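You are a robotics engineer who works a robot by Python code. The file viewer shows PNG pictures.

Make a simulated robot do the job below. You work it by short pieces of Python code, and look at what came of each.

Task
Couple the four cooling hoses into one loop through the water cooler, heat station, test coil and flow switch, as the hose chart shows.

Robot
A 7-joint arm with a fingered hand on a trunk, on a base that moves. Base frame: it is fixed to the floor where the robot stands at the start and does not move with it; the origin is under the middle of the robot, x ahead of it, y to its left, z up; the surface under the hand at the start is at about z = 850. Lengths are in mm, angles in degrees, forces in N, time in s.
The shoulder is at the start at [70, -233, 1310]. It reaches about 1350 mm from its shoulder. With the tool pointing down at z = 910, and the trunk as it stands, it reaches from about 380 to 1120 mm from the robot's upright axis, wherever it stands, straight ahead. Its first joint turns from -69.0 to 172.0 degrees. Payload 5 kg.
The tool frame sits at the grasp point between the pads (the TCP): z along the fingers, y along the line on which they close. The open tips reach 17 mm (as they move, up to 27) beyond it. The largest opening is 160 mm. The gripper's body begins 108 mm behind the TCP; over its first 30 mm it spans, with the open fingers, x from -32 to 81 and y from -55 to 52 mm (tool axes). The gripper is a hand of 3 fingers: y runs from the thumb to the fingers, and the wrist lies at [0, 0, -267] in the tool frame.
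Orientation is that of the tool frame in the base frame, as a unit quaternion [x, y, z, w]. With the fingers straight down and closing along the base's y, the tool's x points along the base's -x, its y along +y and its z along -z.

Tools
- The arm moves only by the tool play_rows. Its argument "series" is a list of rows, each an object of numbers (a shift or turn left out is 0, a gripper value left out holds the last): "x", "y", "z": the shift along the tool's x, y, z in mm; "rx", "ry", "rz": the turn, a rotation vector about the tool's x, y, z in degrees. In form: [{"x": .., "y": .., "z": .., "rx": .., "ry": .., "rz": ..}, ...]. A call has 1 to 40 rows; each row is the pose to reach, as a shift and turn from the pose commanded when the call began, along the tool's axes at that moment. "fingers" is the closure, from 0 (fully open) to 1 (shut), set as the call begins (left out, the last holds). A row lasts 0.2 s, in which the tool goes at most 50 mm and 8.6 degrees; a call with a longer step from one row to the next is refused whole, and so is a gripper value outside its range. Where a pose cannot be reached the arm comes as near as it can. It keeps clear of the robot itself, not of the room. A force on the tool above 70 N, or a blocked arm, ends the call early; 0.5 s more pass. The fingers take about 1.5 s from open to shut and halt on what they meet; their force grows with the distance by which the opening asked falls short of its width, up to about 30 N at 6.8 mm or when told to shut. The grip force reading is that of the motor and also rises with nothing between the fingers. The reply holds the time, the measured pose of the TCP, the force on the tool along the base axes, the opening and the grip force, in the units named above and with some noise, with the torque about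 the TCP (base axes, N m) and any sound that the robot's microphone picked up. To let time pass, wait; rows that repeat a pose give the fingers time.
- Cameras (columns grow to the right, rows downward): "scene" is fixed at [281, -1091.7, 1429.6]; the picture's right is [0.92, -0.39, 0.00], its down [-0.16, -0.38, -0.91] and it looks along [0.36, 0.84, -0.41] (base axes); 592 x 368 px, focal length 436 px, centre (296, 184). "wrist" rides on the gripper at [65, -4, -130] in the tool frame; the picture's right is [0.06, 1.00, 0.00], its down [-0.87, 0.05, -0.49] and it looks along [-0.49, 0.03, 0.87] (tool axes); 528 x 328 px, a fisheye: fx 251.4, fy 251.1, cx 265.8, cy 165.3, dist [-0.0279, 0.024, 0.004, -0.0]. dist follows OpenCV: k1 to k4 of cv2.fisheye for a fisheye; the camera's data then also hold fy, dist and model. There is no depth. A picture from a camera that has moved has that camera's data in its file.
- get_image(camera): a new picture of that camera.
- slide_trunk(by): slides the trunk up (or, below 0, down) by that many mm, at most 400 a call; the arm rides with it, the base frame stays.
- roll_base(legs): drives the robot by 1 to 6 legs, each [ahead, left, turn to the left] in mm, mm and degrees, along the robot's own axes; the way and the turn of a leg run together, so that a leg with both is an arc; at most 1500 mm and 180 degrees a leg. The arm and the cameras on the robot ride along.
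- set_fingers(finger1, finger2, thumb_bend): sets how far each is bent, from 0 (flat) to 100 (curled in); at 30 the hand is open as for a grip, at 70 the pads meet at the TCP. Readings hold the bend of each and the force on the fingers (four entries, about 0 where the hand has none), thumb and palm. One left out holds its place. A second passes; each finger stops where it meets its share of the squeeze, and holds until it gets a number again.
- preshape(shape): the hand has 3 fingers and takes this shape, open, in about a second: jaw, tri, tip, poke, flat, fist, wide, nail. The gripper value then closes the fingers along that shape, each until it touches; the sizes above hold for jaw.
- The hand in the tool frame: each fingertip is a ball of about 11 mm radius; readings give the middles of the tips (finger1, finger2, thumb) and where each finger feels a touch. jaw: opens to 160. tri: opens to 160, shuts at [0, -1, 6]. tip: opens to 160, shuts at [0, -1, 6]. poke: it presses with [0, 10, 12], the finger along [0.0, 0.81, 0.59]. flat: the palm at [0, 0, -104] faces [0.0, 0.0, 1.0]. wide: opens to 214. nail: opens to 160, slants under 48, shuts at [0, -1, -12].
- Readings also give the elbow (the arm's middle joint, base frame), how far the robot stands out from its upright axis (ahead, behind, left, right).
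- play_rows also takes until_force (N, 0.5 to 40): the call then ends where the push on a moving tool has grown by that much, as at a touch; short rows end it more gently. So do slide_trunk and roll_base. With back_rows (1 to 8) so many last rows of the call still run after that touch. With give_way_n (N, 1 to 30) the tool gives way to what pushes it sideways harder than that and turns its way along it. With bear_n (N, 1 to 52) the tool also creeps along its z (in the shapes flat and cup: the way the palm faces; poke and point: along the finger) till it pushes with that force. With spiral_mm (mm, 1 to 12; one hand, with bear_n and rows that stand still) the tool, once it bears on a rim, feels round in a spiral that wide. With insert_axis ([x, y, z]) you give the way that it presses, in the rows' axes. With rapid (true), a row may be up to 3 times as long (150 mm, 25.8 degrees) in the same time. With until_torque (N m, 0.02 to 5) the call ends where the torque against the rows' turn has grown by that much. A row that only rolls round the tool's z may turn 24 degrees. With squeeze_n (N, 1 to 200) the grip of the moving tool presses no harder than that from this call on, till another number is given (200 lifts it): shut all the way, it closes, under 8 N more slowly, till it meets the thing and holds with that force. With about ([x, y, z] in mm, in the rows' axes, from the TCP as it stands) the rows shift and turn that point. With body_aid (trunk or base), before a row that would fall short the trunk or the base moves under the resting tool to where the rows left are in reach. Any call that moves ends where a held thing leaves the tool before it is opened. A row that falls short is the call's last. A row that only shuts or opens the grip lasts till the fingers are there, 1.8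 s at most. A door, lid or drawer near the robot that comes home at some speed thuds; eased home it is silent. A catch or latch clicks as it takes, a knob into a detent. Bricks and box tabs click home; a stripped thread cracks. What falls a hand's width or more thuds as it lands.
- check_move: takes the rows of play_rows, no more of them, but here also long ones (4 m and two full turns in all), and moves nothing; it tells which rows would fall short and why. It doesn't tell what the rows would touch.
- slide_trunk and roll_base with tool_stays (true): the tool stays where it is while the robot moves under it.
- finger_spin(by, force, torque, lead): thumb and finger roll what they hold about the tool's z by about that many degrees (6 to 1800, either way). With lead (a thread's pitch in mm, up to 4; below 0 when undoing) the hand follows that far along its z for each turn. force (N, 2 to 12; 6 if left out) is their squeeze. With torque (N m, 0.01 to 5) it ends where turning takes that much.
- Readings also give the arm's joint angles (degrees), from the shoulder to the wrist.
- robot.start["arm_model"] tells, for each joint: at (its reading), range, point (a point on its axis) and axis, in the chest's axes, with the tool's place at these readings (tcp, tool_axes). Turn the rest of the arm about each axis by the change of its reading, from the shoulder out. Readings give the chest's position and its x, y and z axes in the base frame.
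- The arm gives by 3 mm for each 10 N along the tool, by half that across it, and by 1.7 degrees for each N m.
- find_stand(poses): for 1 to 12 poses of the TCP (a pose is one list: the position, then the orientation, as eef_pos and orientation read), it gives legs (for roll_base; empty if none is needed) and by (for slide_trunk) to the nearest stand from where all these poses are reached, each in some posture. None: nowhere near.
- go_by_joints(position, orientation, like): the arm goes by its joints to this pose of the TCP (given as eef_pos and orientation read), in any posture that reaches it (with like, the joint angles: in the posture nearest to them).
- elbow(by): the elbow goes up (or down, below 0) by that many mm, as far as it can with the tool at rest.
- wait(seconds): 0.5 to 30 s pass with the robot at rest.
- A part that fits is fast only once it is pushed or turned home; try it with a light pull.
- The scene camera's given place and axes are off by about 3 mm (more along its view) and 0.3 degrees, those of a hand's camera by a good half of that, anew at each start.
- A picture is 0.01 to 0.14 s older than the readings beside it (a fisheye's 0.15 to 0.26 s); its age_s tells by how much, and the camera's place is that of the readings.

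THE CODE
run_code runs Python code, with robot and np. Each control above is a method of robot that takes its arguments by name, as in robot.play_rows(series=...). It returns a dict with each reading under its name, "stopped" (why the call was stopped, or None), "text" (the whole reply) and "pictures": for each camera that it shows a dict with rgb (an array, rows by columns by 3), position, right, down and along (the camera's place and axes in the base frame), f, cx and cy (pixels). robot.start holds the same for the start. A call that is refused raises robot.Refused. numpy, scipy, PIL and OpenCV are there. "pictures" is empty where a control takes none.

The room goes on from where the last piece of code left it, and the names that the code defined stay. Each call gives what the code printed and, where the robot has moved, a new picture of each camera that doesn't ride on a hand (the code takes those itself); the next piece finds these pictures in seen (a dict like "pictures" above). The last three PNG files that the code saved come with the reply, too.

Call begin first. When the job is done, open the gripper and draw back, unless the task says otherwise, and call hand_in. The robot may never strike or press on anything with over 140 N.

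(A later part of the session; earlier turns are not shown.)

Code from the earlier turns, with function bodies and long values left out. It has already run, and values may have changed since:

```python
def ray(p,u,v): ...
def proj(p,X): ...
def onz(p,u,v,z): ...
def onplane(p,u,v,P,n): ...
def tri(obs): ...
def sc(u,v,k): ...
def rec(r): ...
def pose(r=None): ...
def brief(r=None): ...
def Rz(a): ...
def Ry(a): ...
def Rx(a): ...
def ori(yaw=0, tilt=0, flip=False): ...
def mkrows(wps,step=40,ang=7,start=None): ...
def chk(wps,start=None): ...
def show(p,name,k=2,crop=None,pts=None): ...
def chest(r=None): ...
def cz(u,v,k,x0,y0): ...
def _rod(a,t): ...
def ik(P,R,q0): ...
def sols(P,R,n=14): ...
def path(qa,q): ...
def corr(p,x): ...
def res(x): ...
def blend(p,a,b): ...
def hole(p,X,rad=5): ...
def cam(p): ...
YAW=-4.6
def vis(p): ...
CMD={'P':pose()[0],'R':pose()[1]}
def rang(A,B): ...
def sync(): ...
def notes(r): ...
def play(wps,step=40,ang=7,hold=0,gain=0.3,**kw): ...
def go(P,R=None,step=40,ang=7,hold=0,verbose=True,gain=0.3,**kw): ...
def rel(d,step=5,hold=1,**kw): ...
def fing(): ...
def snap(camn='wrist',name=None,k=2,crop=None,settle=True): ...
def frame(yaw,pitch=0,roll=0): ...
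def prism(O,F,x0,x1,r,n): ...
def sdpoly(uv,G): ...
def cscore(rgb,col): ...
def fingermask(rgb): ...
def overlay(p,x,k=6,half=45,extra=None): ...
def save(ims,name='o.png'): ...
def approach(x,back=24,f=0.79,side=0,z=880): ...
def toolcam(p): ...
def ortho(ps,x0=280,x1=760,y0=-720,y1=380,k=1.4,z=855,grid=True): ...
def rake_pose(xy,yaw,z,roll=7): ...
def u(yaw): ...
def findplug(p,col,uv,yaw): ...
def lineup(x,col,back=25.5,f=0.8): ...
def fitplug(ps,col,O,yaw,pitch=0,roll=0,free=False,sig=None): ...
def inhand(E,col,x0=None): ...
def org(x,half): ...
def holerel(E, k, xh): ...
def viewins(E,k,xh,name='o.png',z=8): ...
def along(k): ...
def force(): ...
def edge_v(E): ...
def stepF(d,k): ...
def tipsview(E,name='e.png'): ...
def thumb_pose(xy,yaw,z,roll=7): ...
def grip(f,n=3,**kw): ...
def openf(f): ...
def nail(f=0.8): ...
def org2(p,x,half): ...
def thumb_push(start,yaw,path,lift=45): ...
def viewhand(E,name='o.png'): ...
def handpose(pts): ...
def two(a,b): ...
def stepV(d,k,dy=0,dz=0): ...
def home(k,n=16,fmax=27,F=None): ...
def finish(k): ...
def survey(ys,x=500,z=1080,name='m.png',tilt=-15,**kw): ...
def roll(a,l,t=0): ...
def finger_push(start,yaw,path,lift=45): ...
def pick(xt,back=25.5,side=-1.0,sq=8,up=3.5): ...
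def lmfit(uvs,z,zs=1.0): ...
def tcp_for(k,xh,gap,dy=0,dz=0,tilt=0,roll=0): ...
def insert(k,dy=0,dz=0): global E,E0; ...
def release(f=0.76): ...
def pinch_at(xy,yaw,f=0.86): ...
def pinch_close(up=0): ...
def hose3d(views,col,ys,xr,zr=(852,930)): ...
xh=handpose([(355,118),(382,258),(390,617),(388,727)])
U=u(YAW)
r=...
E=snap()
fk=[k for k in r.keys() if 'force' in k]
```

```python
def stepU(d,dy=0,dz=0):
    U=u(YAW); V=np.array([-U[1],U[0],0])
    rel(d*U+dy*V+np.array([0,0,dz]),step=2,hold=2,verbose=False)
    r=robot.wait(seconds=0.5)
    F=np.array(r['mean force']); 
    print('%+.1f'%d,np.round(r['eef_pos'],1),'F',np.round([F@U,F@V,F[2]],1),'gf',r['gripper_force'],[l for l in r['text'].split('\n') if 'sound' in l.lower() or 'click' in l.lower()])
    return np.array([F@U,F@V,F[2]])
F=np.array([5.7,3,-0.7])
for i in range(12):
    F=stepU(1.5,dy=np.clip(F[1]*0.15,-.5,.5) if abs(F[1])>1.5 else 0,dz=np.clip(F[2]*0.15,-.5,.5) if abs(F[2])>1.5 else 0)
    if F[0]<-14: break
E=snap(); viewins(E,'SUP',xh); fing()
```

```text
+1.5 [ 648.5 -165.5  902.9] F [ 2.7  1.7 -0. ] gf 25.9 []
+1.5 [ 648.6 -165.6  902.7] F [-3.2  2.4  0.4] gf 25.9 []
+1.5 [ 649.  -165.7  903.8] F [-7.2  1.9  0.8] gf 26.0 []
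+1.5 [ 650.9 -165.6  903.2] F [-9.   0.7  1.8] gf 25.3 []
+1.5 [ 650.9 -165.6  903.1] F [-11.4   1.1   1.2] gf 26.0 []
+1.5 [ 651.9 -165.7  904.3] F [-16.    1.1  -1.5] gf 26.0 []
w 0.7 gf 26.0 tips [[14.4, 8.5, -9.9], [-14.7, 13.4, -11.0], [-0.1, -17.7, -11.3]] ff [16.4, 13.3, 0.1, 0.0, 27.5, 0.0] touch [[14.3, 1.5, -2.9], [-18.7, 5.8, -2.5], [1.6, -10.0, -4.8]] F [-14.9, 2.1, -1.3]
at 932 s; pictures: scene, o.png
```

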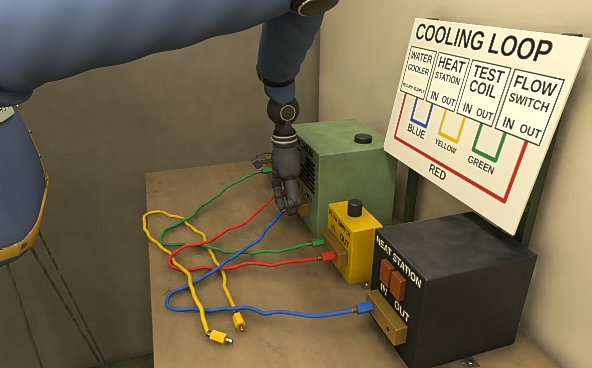

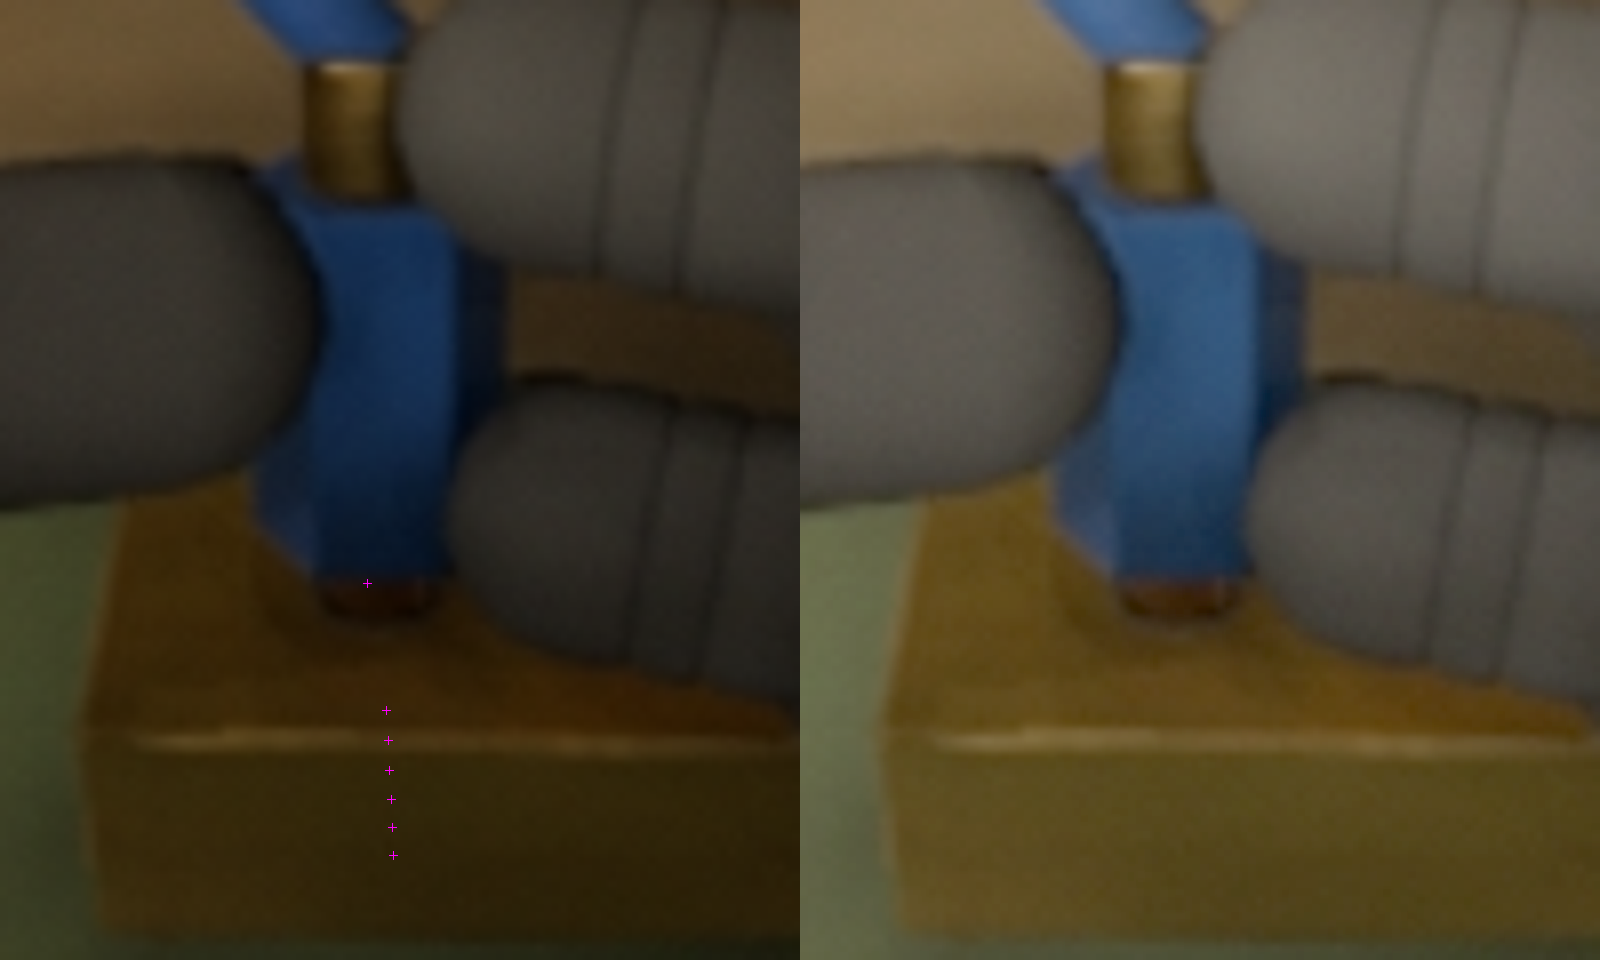

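```python
for i in range(5):
    F=stepU(-1.2)
    if F[0]>-3: break
openf(0.84)
E=snap(); viewins(E,'SUP',xh); fing()
```

```text
-1.2 [ 651.9 -165.6  904.2] F [-14.9  -0.5  -0.2] gf 26.4 []
-1.2 [ 651.9 -165.7  904.3] F [-9.   1.3 -1.3] gf 26.0 []
-1.2 [ 651.8 -165.7  904.2] F [-5.5  1.1  0.7] gf 25.9 []
-1.2 [ 651.7 -165.8  904.3] F [2.2 1.3 1. ] gf 26.1 []
w 26.3 gf 0.0 tips [[14.9, 23.9, -12.3], [-15.1, 23.9, -11.5], [0.3, -24.9, -12.5]] ff [0.0, 0.4, 0.1, 0.1, 0.1, 0.0] touch [None, [-26.3, 49.4, -20.4], None] F [-0.8, -0.4, 0.6]
at 940 s; pictures: scene, o.png
```

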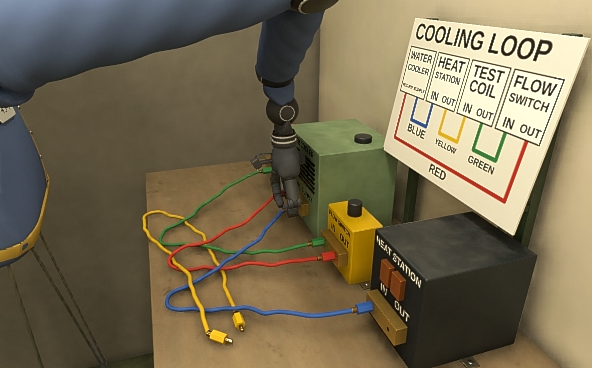

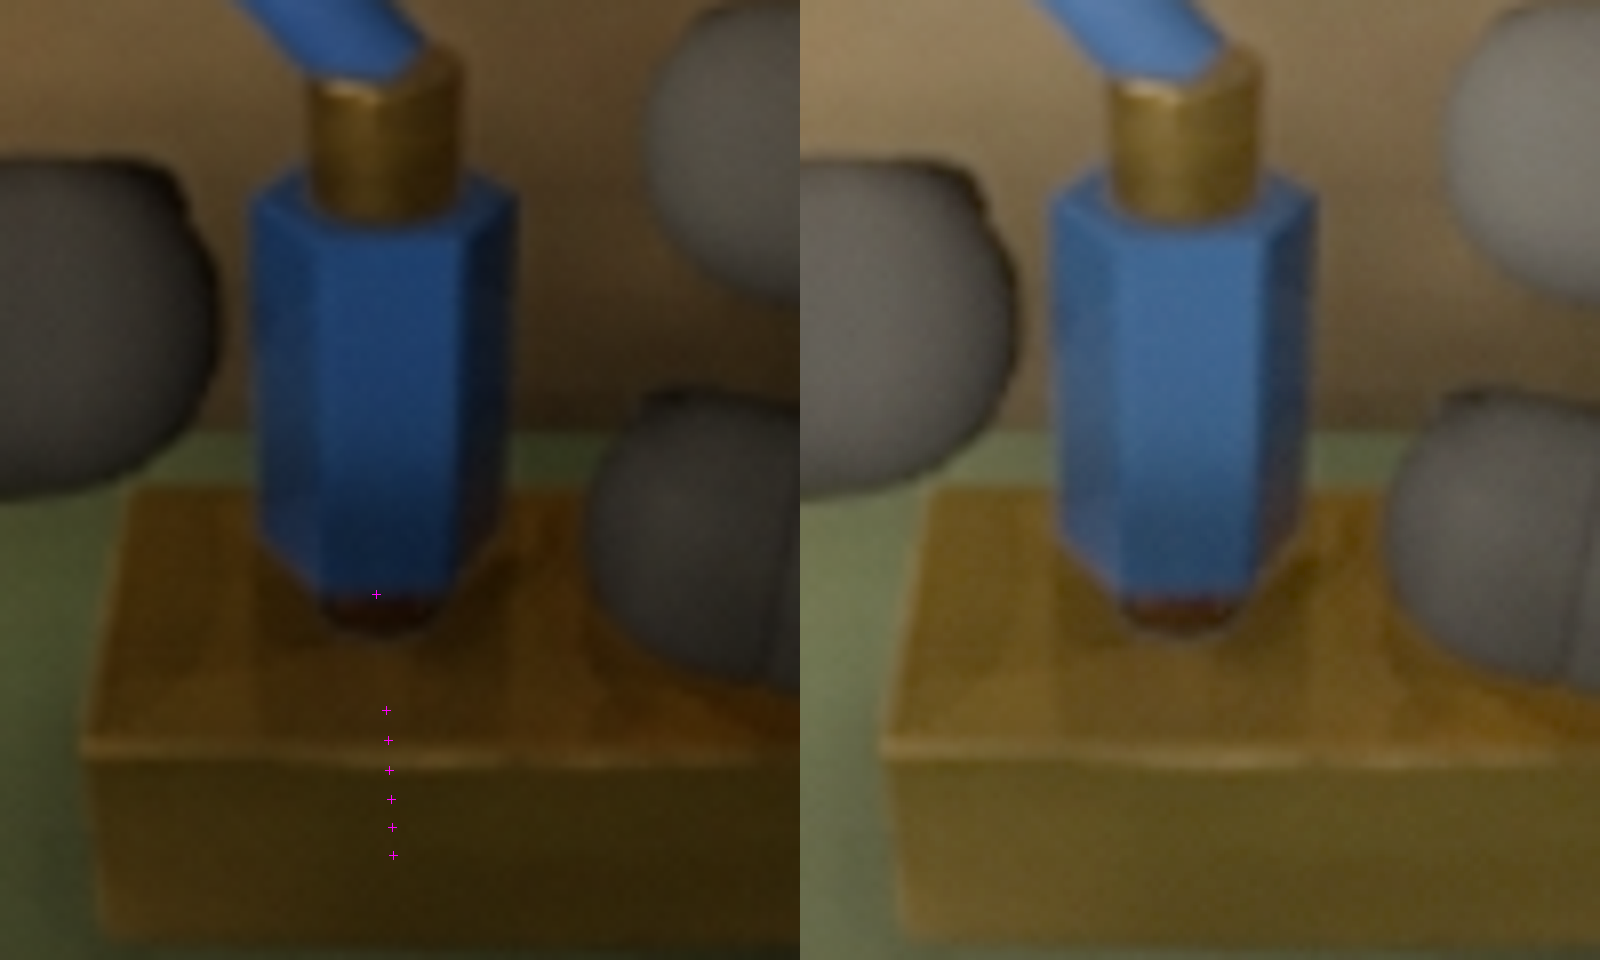

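```python
xg=np.array([27.3,-1.0,4.3,0,0,0])
P,R=tcp_for('SUP',xg,-10.5,tilt=3)
print(P,CMD if isinstance(CMD,(tuple,list,dict)) else CMD)
rel(-3*u(YAW),step=2,hold=1)
go(P,R,step=2,ang=1.5,hold=3)
E=snap(); viewins(E,'SUP',xg); fing()
```

```text
[ 648.25 -167.03  903.28] {'P': array([ 650.42, -164.59,  904.37]), 'R': array([[-0.99,  0.12,  0.04],
       [ 0.12,  0.99, -0.  ],
       [-0.04,  0.  , -1.  ]])}
t 940.5 pos [647.3, -166.4, 904.2] F [0.9, 0.1, -0.1] M [-0.01, -0.02, 0.04] w 26.3 gf 0.1 J [108.2, 19.9, -121.3, 109.2, -61.3, 5.5, 94.0] stop None
t 941.6 pos [647.4, -169.4, 903.8] F [0.3, 0.4, -0.4] M [0.02, 0.05, -0.02] w 26.3 gf 0.0 J [108.4, 20.0, -121.7, 109.6, -61.0, 4.8, 91.8] stop None
w 26.3 gf 0.1 tips [[14.9, 23.9, -12.3], [-15.1, 23.9, -11.5], [0.3, -24.9, -12.5]] ff [0.0, 0.0, 0.0, 0.0, 0.0, 0.0] touch None F [0.7, 0.9, 0.0]
at 942 s; pictures: scene, o.png
```

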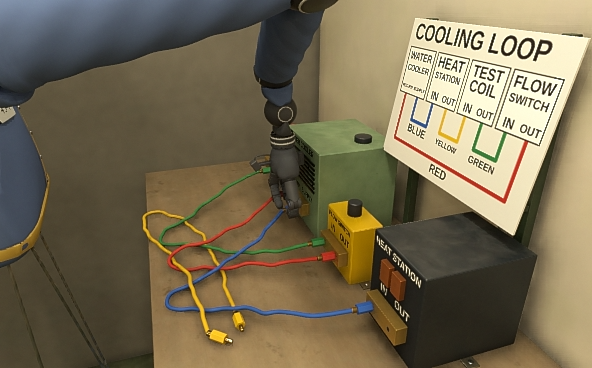

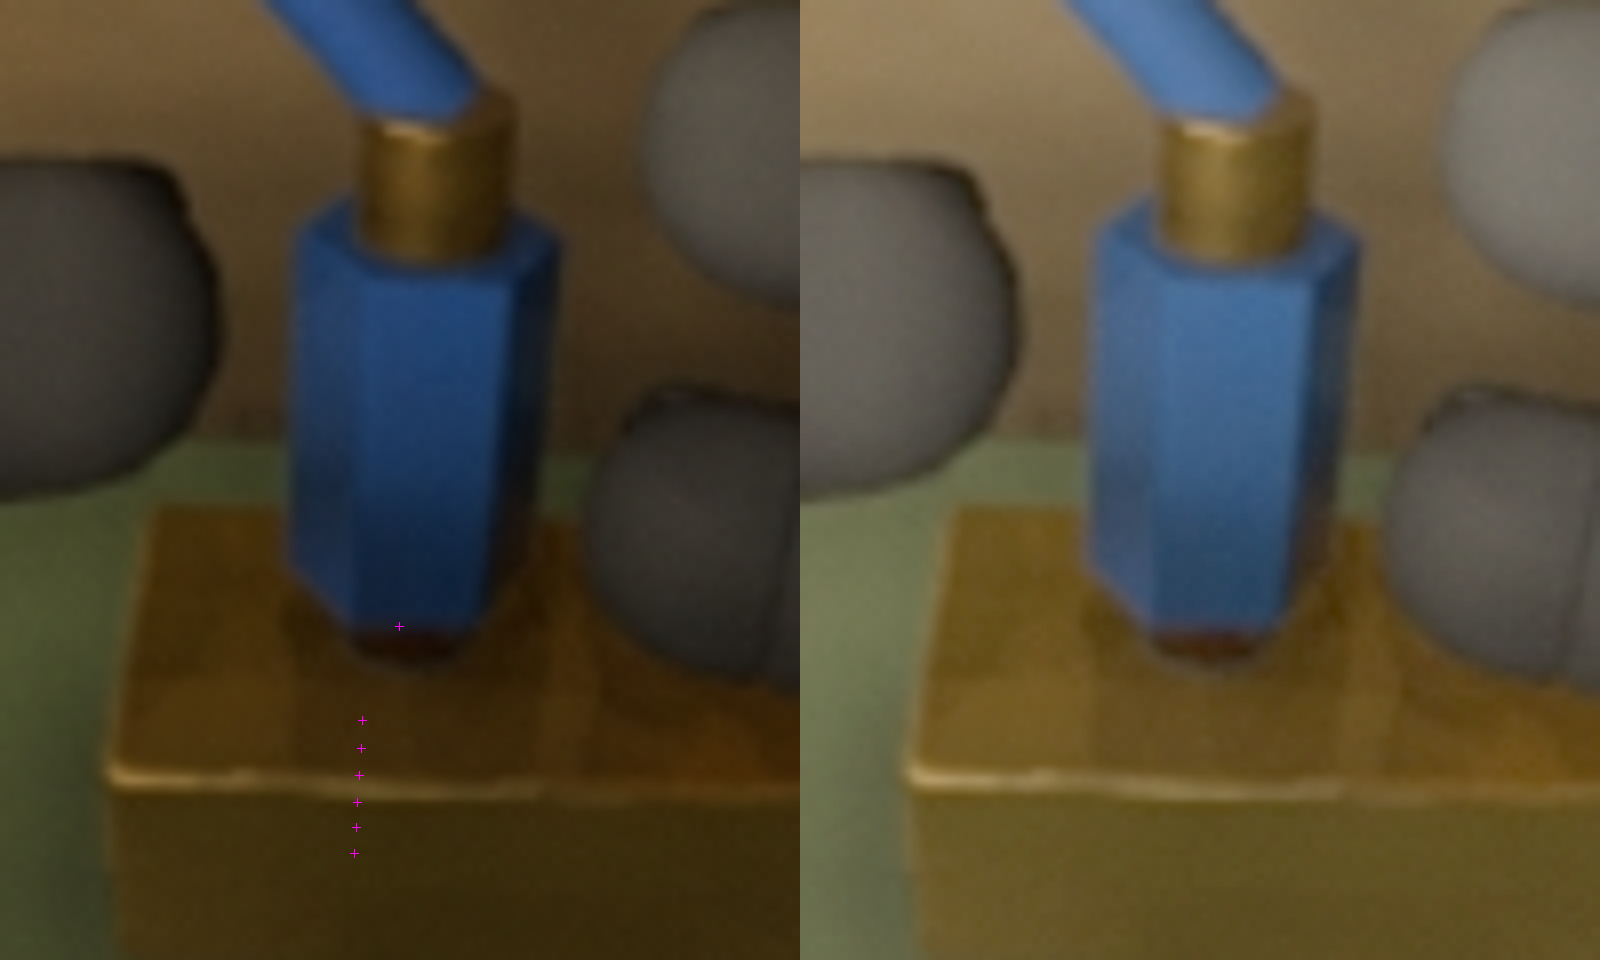

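```python
U=u(YAW); V=np.array([-U[1],U[0],0])
rel(2.8*V-1.0*U,step=2,hold=3)
E=snap(); viewins(E,'SUP',xg); fing()
```

```text
t 943.2 pos [647.5, -164.6, 902.5] F [-0.2, -0.1, -0.6] M [0.0, -0.01, 0.02] w 26.3 gf 0.0 J [108.3, 19.7, -121.5, 109.5, -61.1, 4.8, 92.0] stop None
w 26.3 gf 0.0 tips [[14.9, 23.9, -12.3], [-15.1, 23.9, -11.5], [0.3, -24.9, -12.5]] ff [0.0, 0.1, 0.1, 0.0, 0.1, 0.1] touch None F [0.1, 0.0, 1.4]
at 944 s; pictures: scene, o.png
```

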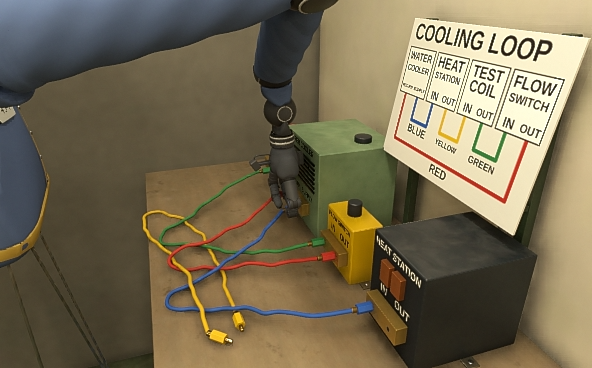

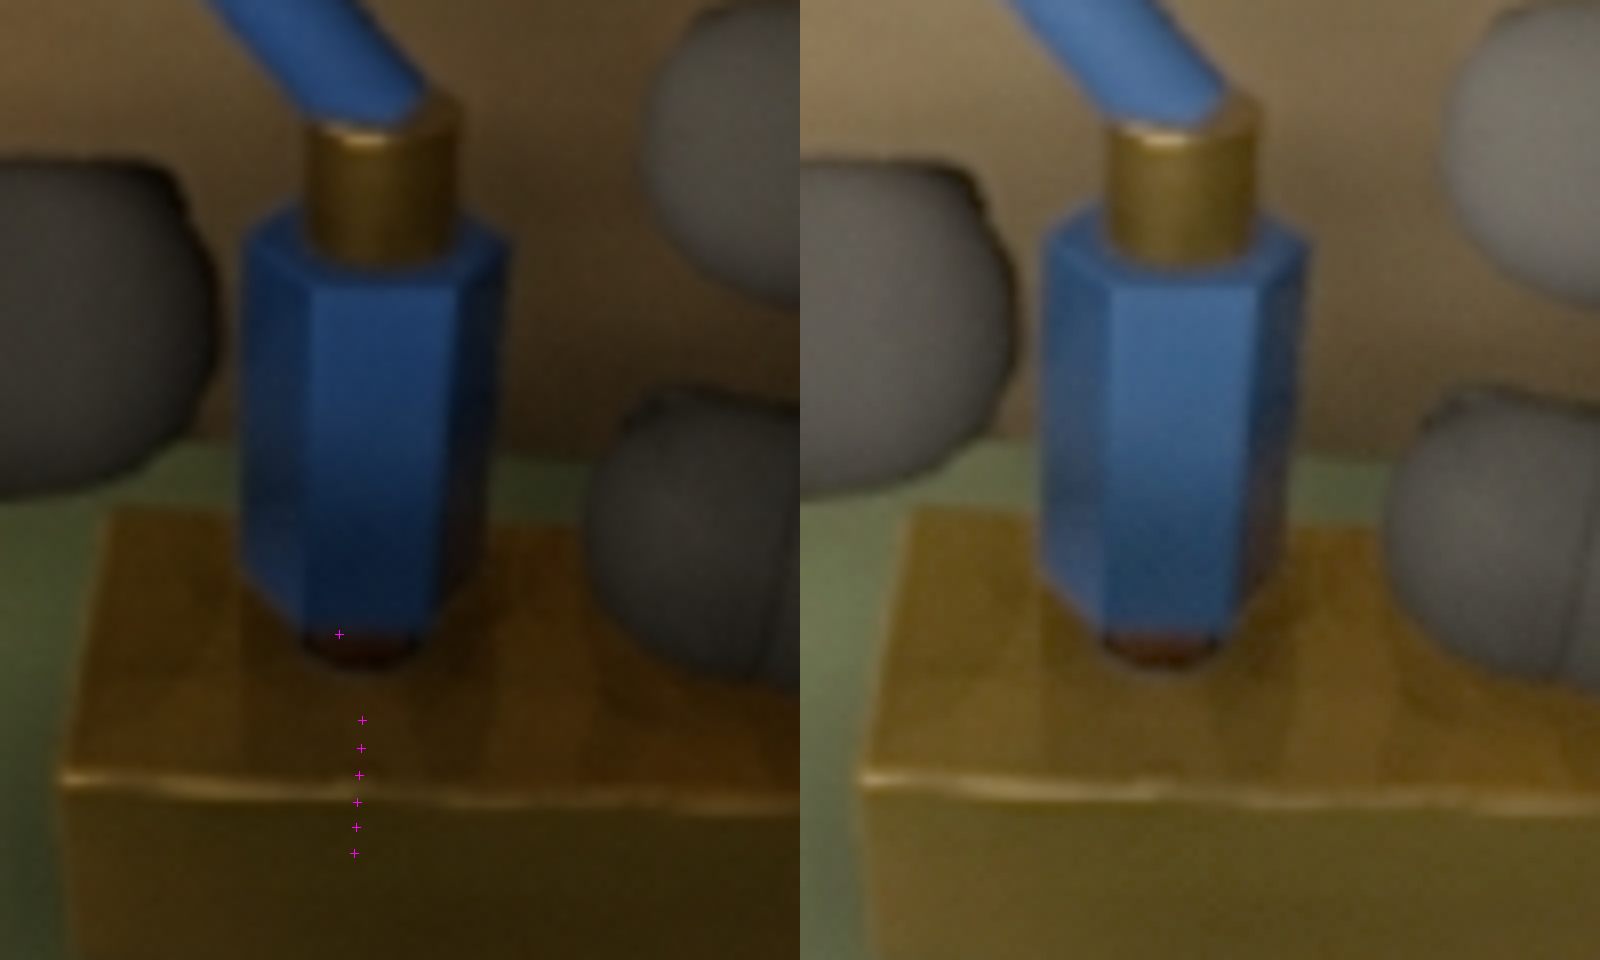

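```python
grip(1.0,5,squeeze_n=6); fing()
grip(1.0,4,squeeze_n=200); fing()
E=snap(); viewins(E,'SUP',xg); brief()
```

```text
w 7.3 gf 5.0 tips [[16.0, 10.3, -11.6], [-15.0, 13.5, -11.2], [-0.3, -19.6, -13.7]] ff [0.9, 3.7, 0.0, 0.0, 4.0, 0.1] touch [[14.1, 1.8, -8.1], [-15.3, 5.1, -7.0], [0.0, -10.7, -8.4]] F [-0.7, 1.3, 1.3]
w 7.2 gf 4.8 tips [[16.0, 10.3, -11.6], [-15.0, 13.5, -11.2], [-0.3, -19.6, -13.7]] ff [1.0, 3.6, 0.0, 0.0, 4.0, 0.0] touch [[13.4, 0.6, -8.5], [-14.9, 5.5, -7.3], [-0.2, -10.7, -7.1]] F [0.7, 1.5, 0.4]
t 947.1 pos [647.4, -164.5, 902.9] F [0.1, 1.1, 1.8] M [0.01, -0.01, 0.07] w 7.2 gf 5.5 J [108.3, 19.7, -121.5, 109.5, -61.1, 4.8, 91.9] stop None
at 947 s; pictures: scene, o.png
```

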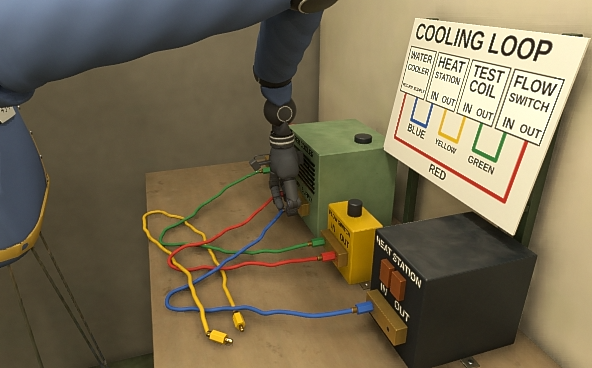

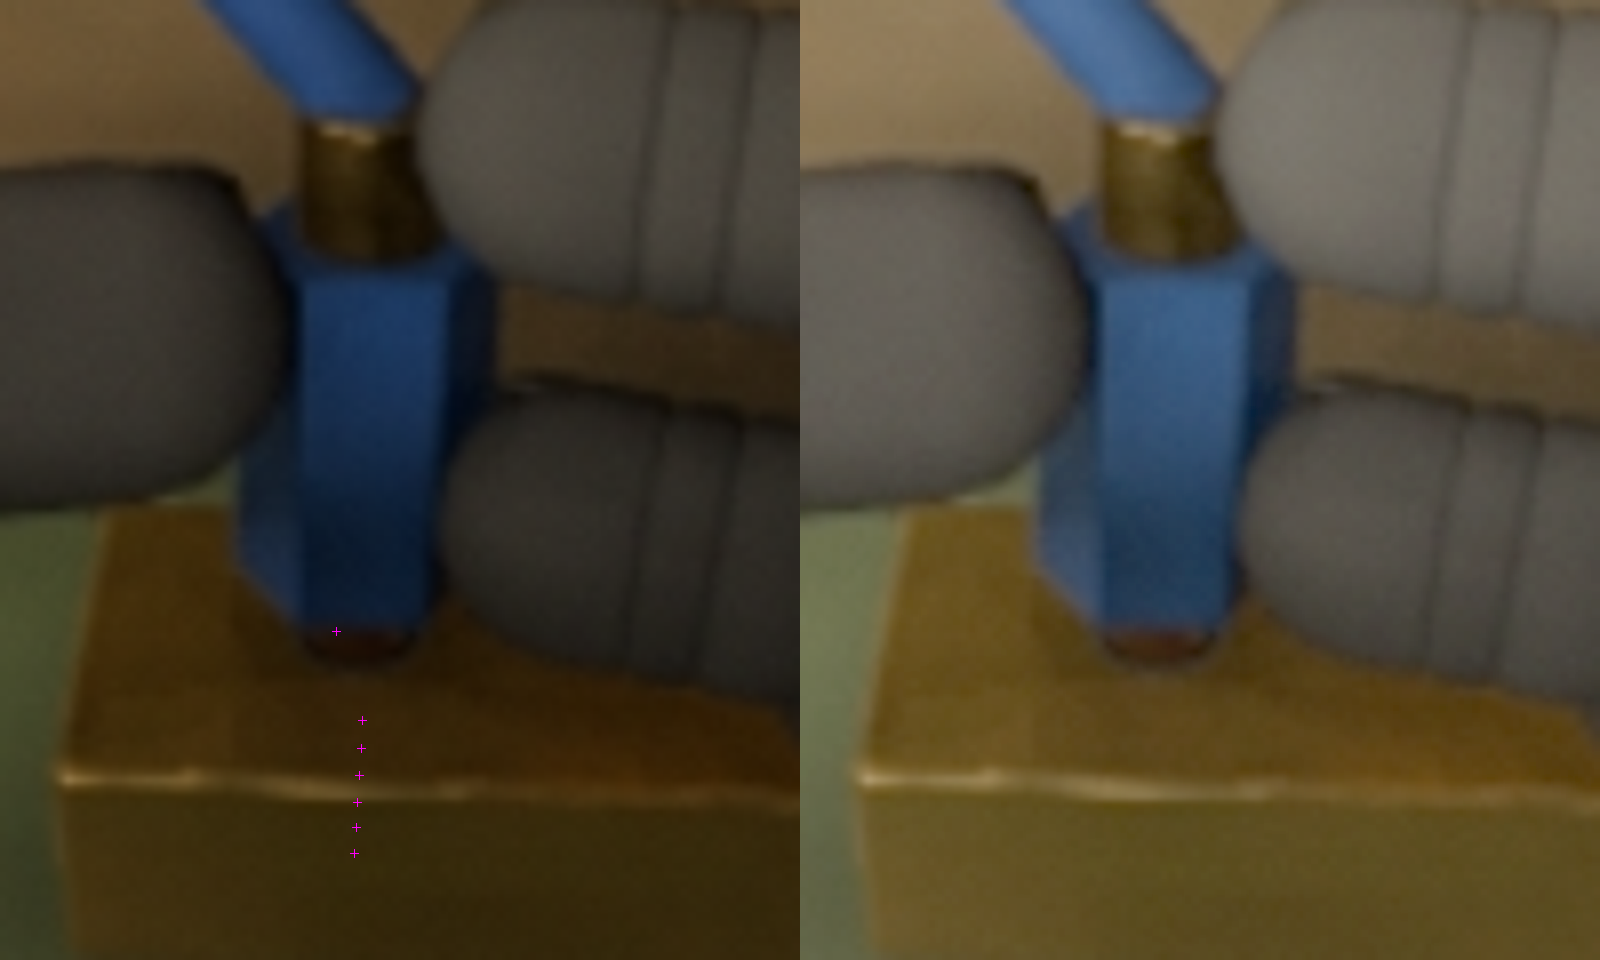

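```python
r=robot.play_rows(series=[{'fingers':1.0}]*6,squeeze_n=30); print(r['text']); fing()
```

```text
Traceback (most recent call last):
  File "code118", line 1, in <module>
    r=robot.play_rows(series=[{'fingers':1.0}]*6,squeeze_n=30); print(r['text']); fing()
Refused: a row must be an object with the names that the interface gives
at 947 s; pictures: none, as the robot has not moved
```

```python
r=robot.play_rows(series=[{}]*6,fingers=1.0,squeeze_n=30); print(r['text']); fing()
```

```text
clock: 948.4
eef_pos: [647.4, -164.5, 902.9]
orientation: [0.044, 0.999, -0.001, 0.028]
ft_force: [0.1, 0.5, 0.7]
mean force: [-0.15, 0.89, 1.38]
moment: [0.0, -0.01, 0.02]
gripper_width: 7.2
gripper_force: 4.6
shape: nail
bend: [75.0, 73.0, 56.0]
finger forces: [1.0, 3.7, 0.1, 0.0, 3.7, 0.0]
fingertips: [[16.0, 10.3, -11.6], [-15.0, 13.5, -11.2], [-0.3, -19.6, -13.7]]
touch: [[13.5, 0.8, -8.2], [-14.9, 4.7, -7.8], [0.8, -11.3, -8.4]]
joint angles: [108.3, 19.7, -121.5, 109.5, -61.1, 4.8, 91.9]
elbow: [527.0, -529.8, 1465.7]
joints allow a turn about the tool's z of: [80.0, -270.0]
trunk travel left (down, up): [-706.0, 234.0]
robot x, y, heading: [-58.3, -130.8, -0.3]
stands out: [740.0, 280.0, 280.0, 485.0]
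chest position: [-53.2, -134.7, 1313.9]
chest axes: [[1.0, -0.0038, -0.0048], [0.0038, 1.0, 0.0025], [0.0048, -0.0025, 1.0]]
w 7.2 gf 5.5 tips [[16.0, 10.3, -11.6], [-15.0, 13.5, -11.2], [-0.3, -19.6, -13.7]] ff [0.8, 3.7, 0.1, 0.1, 3.8, 0.0] touch [[14.0, 0.9, -7.9], [-13.6, 4.3, -6.8], [0.4, -11.2, -8.0]] F [0.1, 1.1, 1.8]
at 948 s; pictures: scene
```

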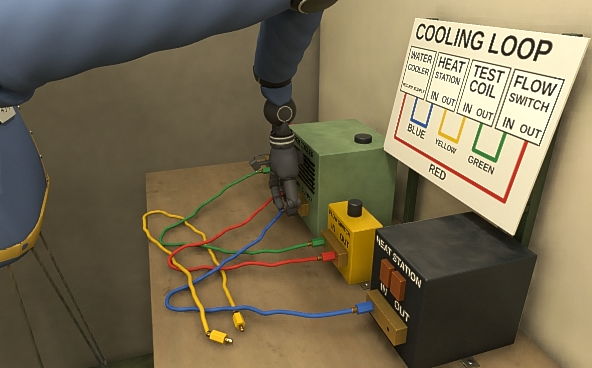

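```python
openf(0.85); fing()
r=robot.play_rows(series=[{}]*8,fingers=1.0,squeeze_n=200); fing()
r=robot.wait(seconds=1.0); fing()
E=snap(); viewins(E,'SUP',xg); brief()
```

```text
w 24.2 gf 0.1 tips [[14.4, 22.1, -11.4], [-14.9, 21.6, -12.2], [-0.4, -24.1, -12.7]] ff [0.1, 0.0, 0.1, 0.1, 0.1, 0.1] touch None F [-0.9, -0.1, -0.6]
w 24.2 gf 0.1 tips [[14.4, 22.1, -11.4], [-14.9, 21.6, -12.2], [-0.4, -24.1, -12.7]] ff [0.1, 0.0, 0.1, 0.1, 0.1, 0.1] touch None F [-0.9, -0.1, -0.6]
w 24.2 gf 0.1 tips [[14.4, 22.1, -11.4], [-14.9, 21.6, -12.2], [-0.4, -24.1, -12.7]] ff [0.1, 0.0, 0.1, 0.1, 0.1, 0.1] touch None F [-0.9, -0.1, -0.6]
t 954.7 pos [647.4, -164.6, 903.0] F [-0.9, -0.1, 1.5] M [-0.04, -0.02, -0.01] w 6.9 gf 5.2 J [108.3, 19.7, -121.5, 109.5, -61.1, 4.8, 91.9] stop None
at 955 s; pictures: scene, o.png
```

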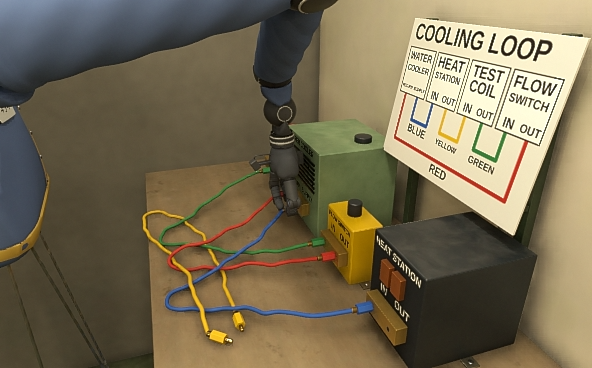

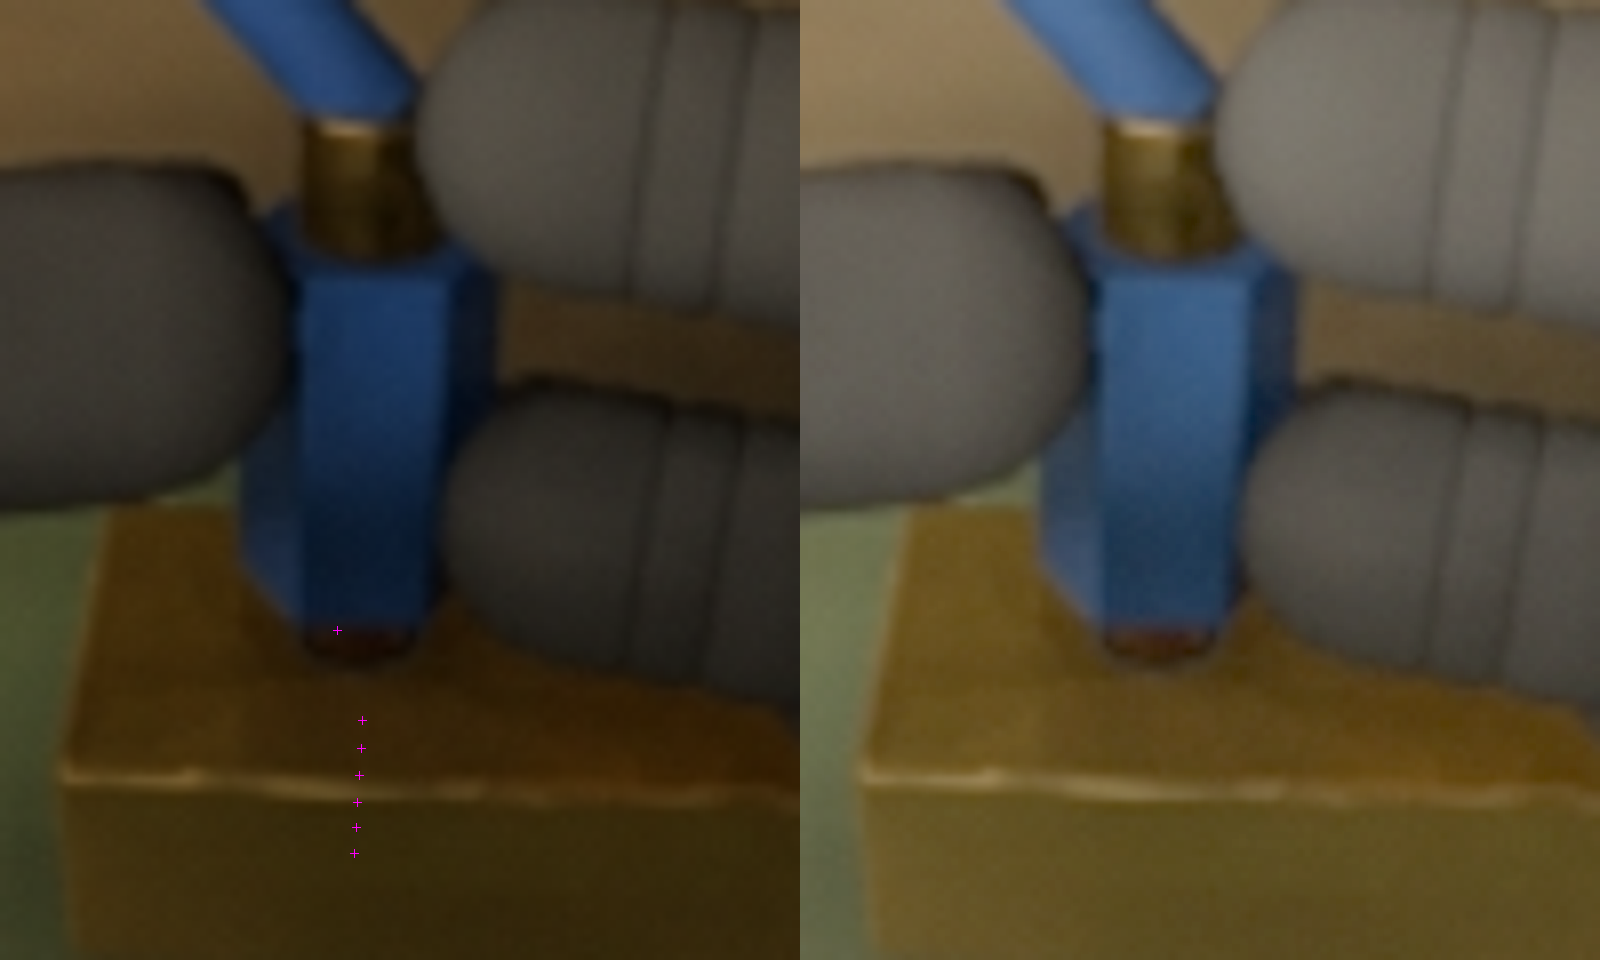

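```python
openf(0.85)
rel(np.array([0,0,2.5]),step=2,hold=3)
grip(1.0,8,squeeze_n=200); fing()
E=snap(); viewins(E,'SUP',xg); brief()
```

```text
t 958.0 pos [648.4, -164.2, 906.1] F [0.2, 0.6, -0.2] M [0.01, -0.03, 0.0] w 23.7 gf 0.0 J [108.5, 19.8, -121.3, 109.5, -61.3, 5.0, 91.9] stop None
w 2.9 gf 29.3 tips [[15.2, 10.4, -12.3], [-14.8, 11.9, -8.8], [0.2, -19.3, -11.8]] ff [12.0, 15.3, 0.0, 0.1, 25.8, 0.1] touch [[11.6, 2.4, -3.4], [-17.6, 5.1, -1.8], [-1.7, -11.6, -1.2]] F [-0.9, 2.2, -0.7]
t 961.5 pos [648.4, -163.9, 905.9] F [0.7, 2.6, -0.9] M [-0.02, 0.03, 0.13] w 2.9 gf 29.5 J [108.5, 19.8, -121.4, 109.4, -61.3, 5.1, 91.8] stop None
at 962 s; pictures: scene, o.png
```

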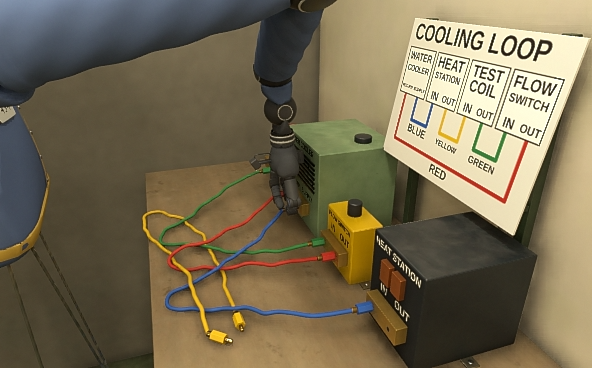

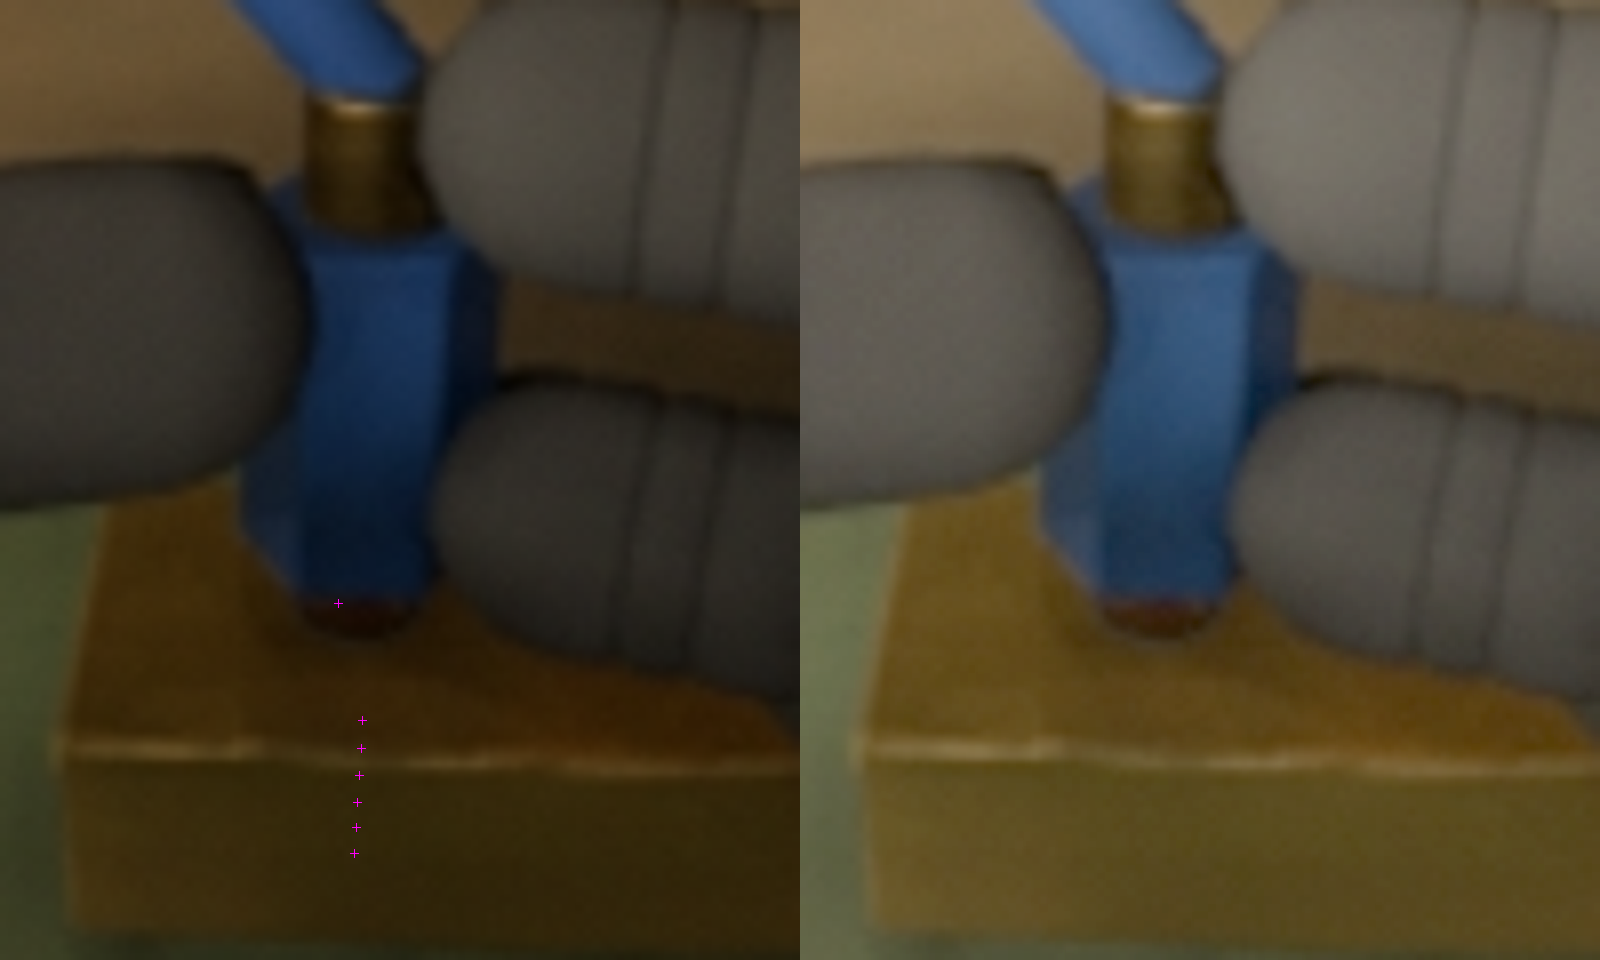

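```python
def stepU(d,dy=0,dz=0):
    U=u(YAW); V=np.array([-U[1],U[0],0])
    r0=rel(d*U+dy*V+np.array([0,0,dz]),step=2,hold=2,verbose=False)
    r=robot.wait(seconds=0.5)
    F=np.array(r['mean force']); 
    extra=[l for t in (r0['text'],r['text']) for l in t.split('\n') if any(w in l.lower() for w in ('sound','click','snap','heard'))]
    print('%+.1f'%d,np.round(r['eef_pos'],1),'F',np.round([F@U,F@V,F[2]],1),'gf',r['gripper_force'],'touch2',r['touch'][1] if r['touch'] else None,extra)
    return np.array([F@U,F@V,F[2]]),extra
F=np.array([0,2.5,-0.7])
for i in range(14):
    F,ex=stepU(1.5,dy=np.clip(F[1]*0.15,-.5,.5) if abs(F[1])>1.5 else 0,dz=np.clip(F[2]*0.15,-.5,.5) if abs(F[2])>1.5 else 0)
    if F[0]<-27 or ex: break
E=snap(); viewins(E,'SUP',xg); fing()
```

```text
+1.5 [ 649.3 -164.3  905.3] F [-2.   1.   0.2] gf 29.9 touch2 [-15.2, 4.9, -2.0] []
+1.5 [ 649.3 -164.6  905.4] F [-6.4  2.5 -0.3] gf 29.9 touch2 [-15.8, 5.0, -1.5] []
+1.5 [ 649.2 -164.3  904.8] F [-9.9  0.1  0.4] gf 29.7 touch2 [-14.1, 4.2, -2.0] []
+1.5 [ 651.  -164.7  904.9] F [-13.3   0.    0. ] gf 30.0 touch2 [-14.1, 5.3, -2.2] []
+1.5 [ 651.3 -163.5  905. ] F [-16.    0.2  -0.4] gf 30.6 touch2 [-13.8, 4.8, -1.8] []
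+1.5 [ 651.8 -163.5  905.1] F [-17.6   0.6  -0.1] gf 29.9 touch2 [-14.7, 4.5, -2.6] []
+1.5 [ 653.8 -165.5  905.7] F [-16.1   1.3  -0.3] gf 30.2 touch2 [-16.8, 5.0, -3.7] []
+1.5 [ 654.5 -164.8  905.3] F [-19.    0.    1.9] gf 29.7 touch2 [-16.8, 4.9, -3.4] []
  NOTE ['heard: snap']
+1.5 [ 653.9 -166.5  905.8] F [-23.2   0.9   2.3] gf 29.9 touch2 [-16.9, 6.1, -5.5] ['heard: snap']
w 2.1 gf 30.2 tips [[15.0, 9.2, -11.4], [-14.8, 11.9, -8.8], [0.2, -19.3, -11.8]] ff [13.5, 26.2, 0.0, 0.0, 30.4, 0.0] touch [[12.7, 2.4, -3.5], [-16.7, 5.6, -4.4], [-1.0, -10.6, -3.5]] F [-24.4, 3.5, 1.8]
at 973 s; pictures: scene, o.png
```

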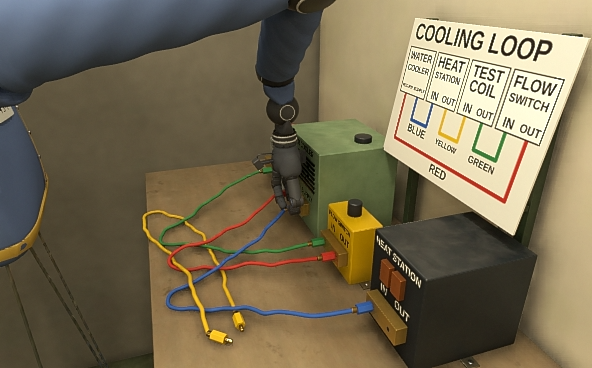

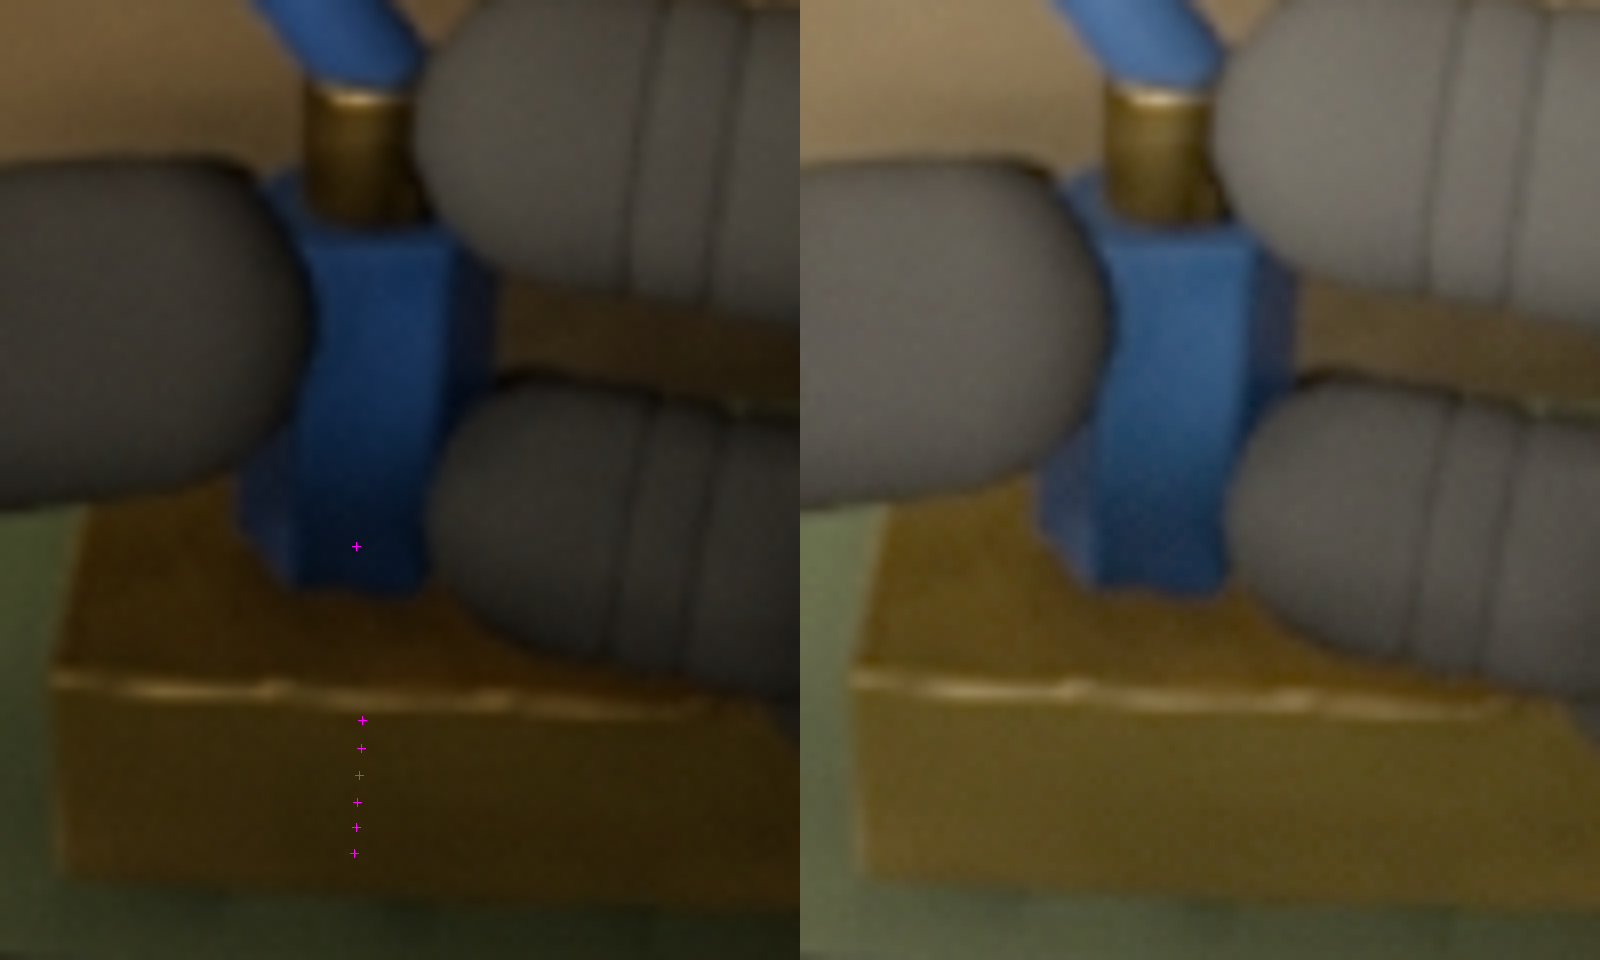

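```python
for i in range(14):
    F,ex=stepU(-1.5)
    if F[0]>8 or ex: break
E=snap(); viewins(E,'SUP',xg,name='pull.png')
for i in range(6):
    if F[0]<2: break
    F,ex=stepU(1.2)
```

```text
-1.5 [ 653.8 -166.6  906. ] F [-15.6   2.4  -0.2] gf 30.1 touch2 [-18.1, 6.2, -4.0] []
-1.5 [ 653.8 -166.6  906. ] F [-15.3   2.8   0.3] gf 30.2 touch2 [-17.9, 5.9, -3.7] []
-1.5 [ 653.8 -166.6  906. ] F [-9.3  0.8 -0.3] gf 30.1 touch2 [-18.0, 6.5, -3.8] []
-1.5 [ 653.7 -166.3  906.1] F [-2.9 -0.5  0. ] gf 30.2 touch2 [-17.2, 5.1, -3.2] []
-1.5 [ 653.5 -166.   906.2] F [ 3.5 -1.9 -0.2] gf 30.3 touch2 [-16.7, 4.7, -2.5] []
-1.5 [ 653.8 -164.8  905. ] F [ 7.7 -0.6 -0. ] gf 30.0 touch2 [-17.3, 4.9, -3.1] []
-1.5 [ 653.4 -164.4  905.4] F [ 9.4 -1.  -0.1] gf 30.5 touch2 [-16.6, 4.7, -2.6] []
+1.2 [ 653.4 -164.5  905.5] F [ 5.6 -0.1 -0. ] gf 29.8 touch2 [-16.8, 5.0, -3.7] []
+1.2 [ 653.4 -164.5  905.4] F [2.6 0.8 0.2] gf 29.9 touch2 [-16.6, 4.5, -3.5] []
+1.2 [ 653.4 -164.6  905.5] F [-0.4  2.1  0.2] gf 29.8 touch2 [-17.0, 5.2, -3.1] []
at 985 s; pictures: scene, pull.png
```

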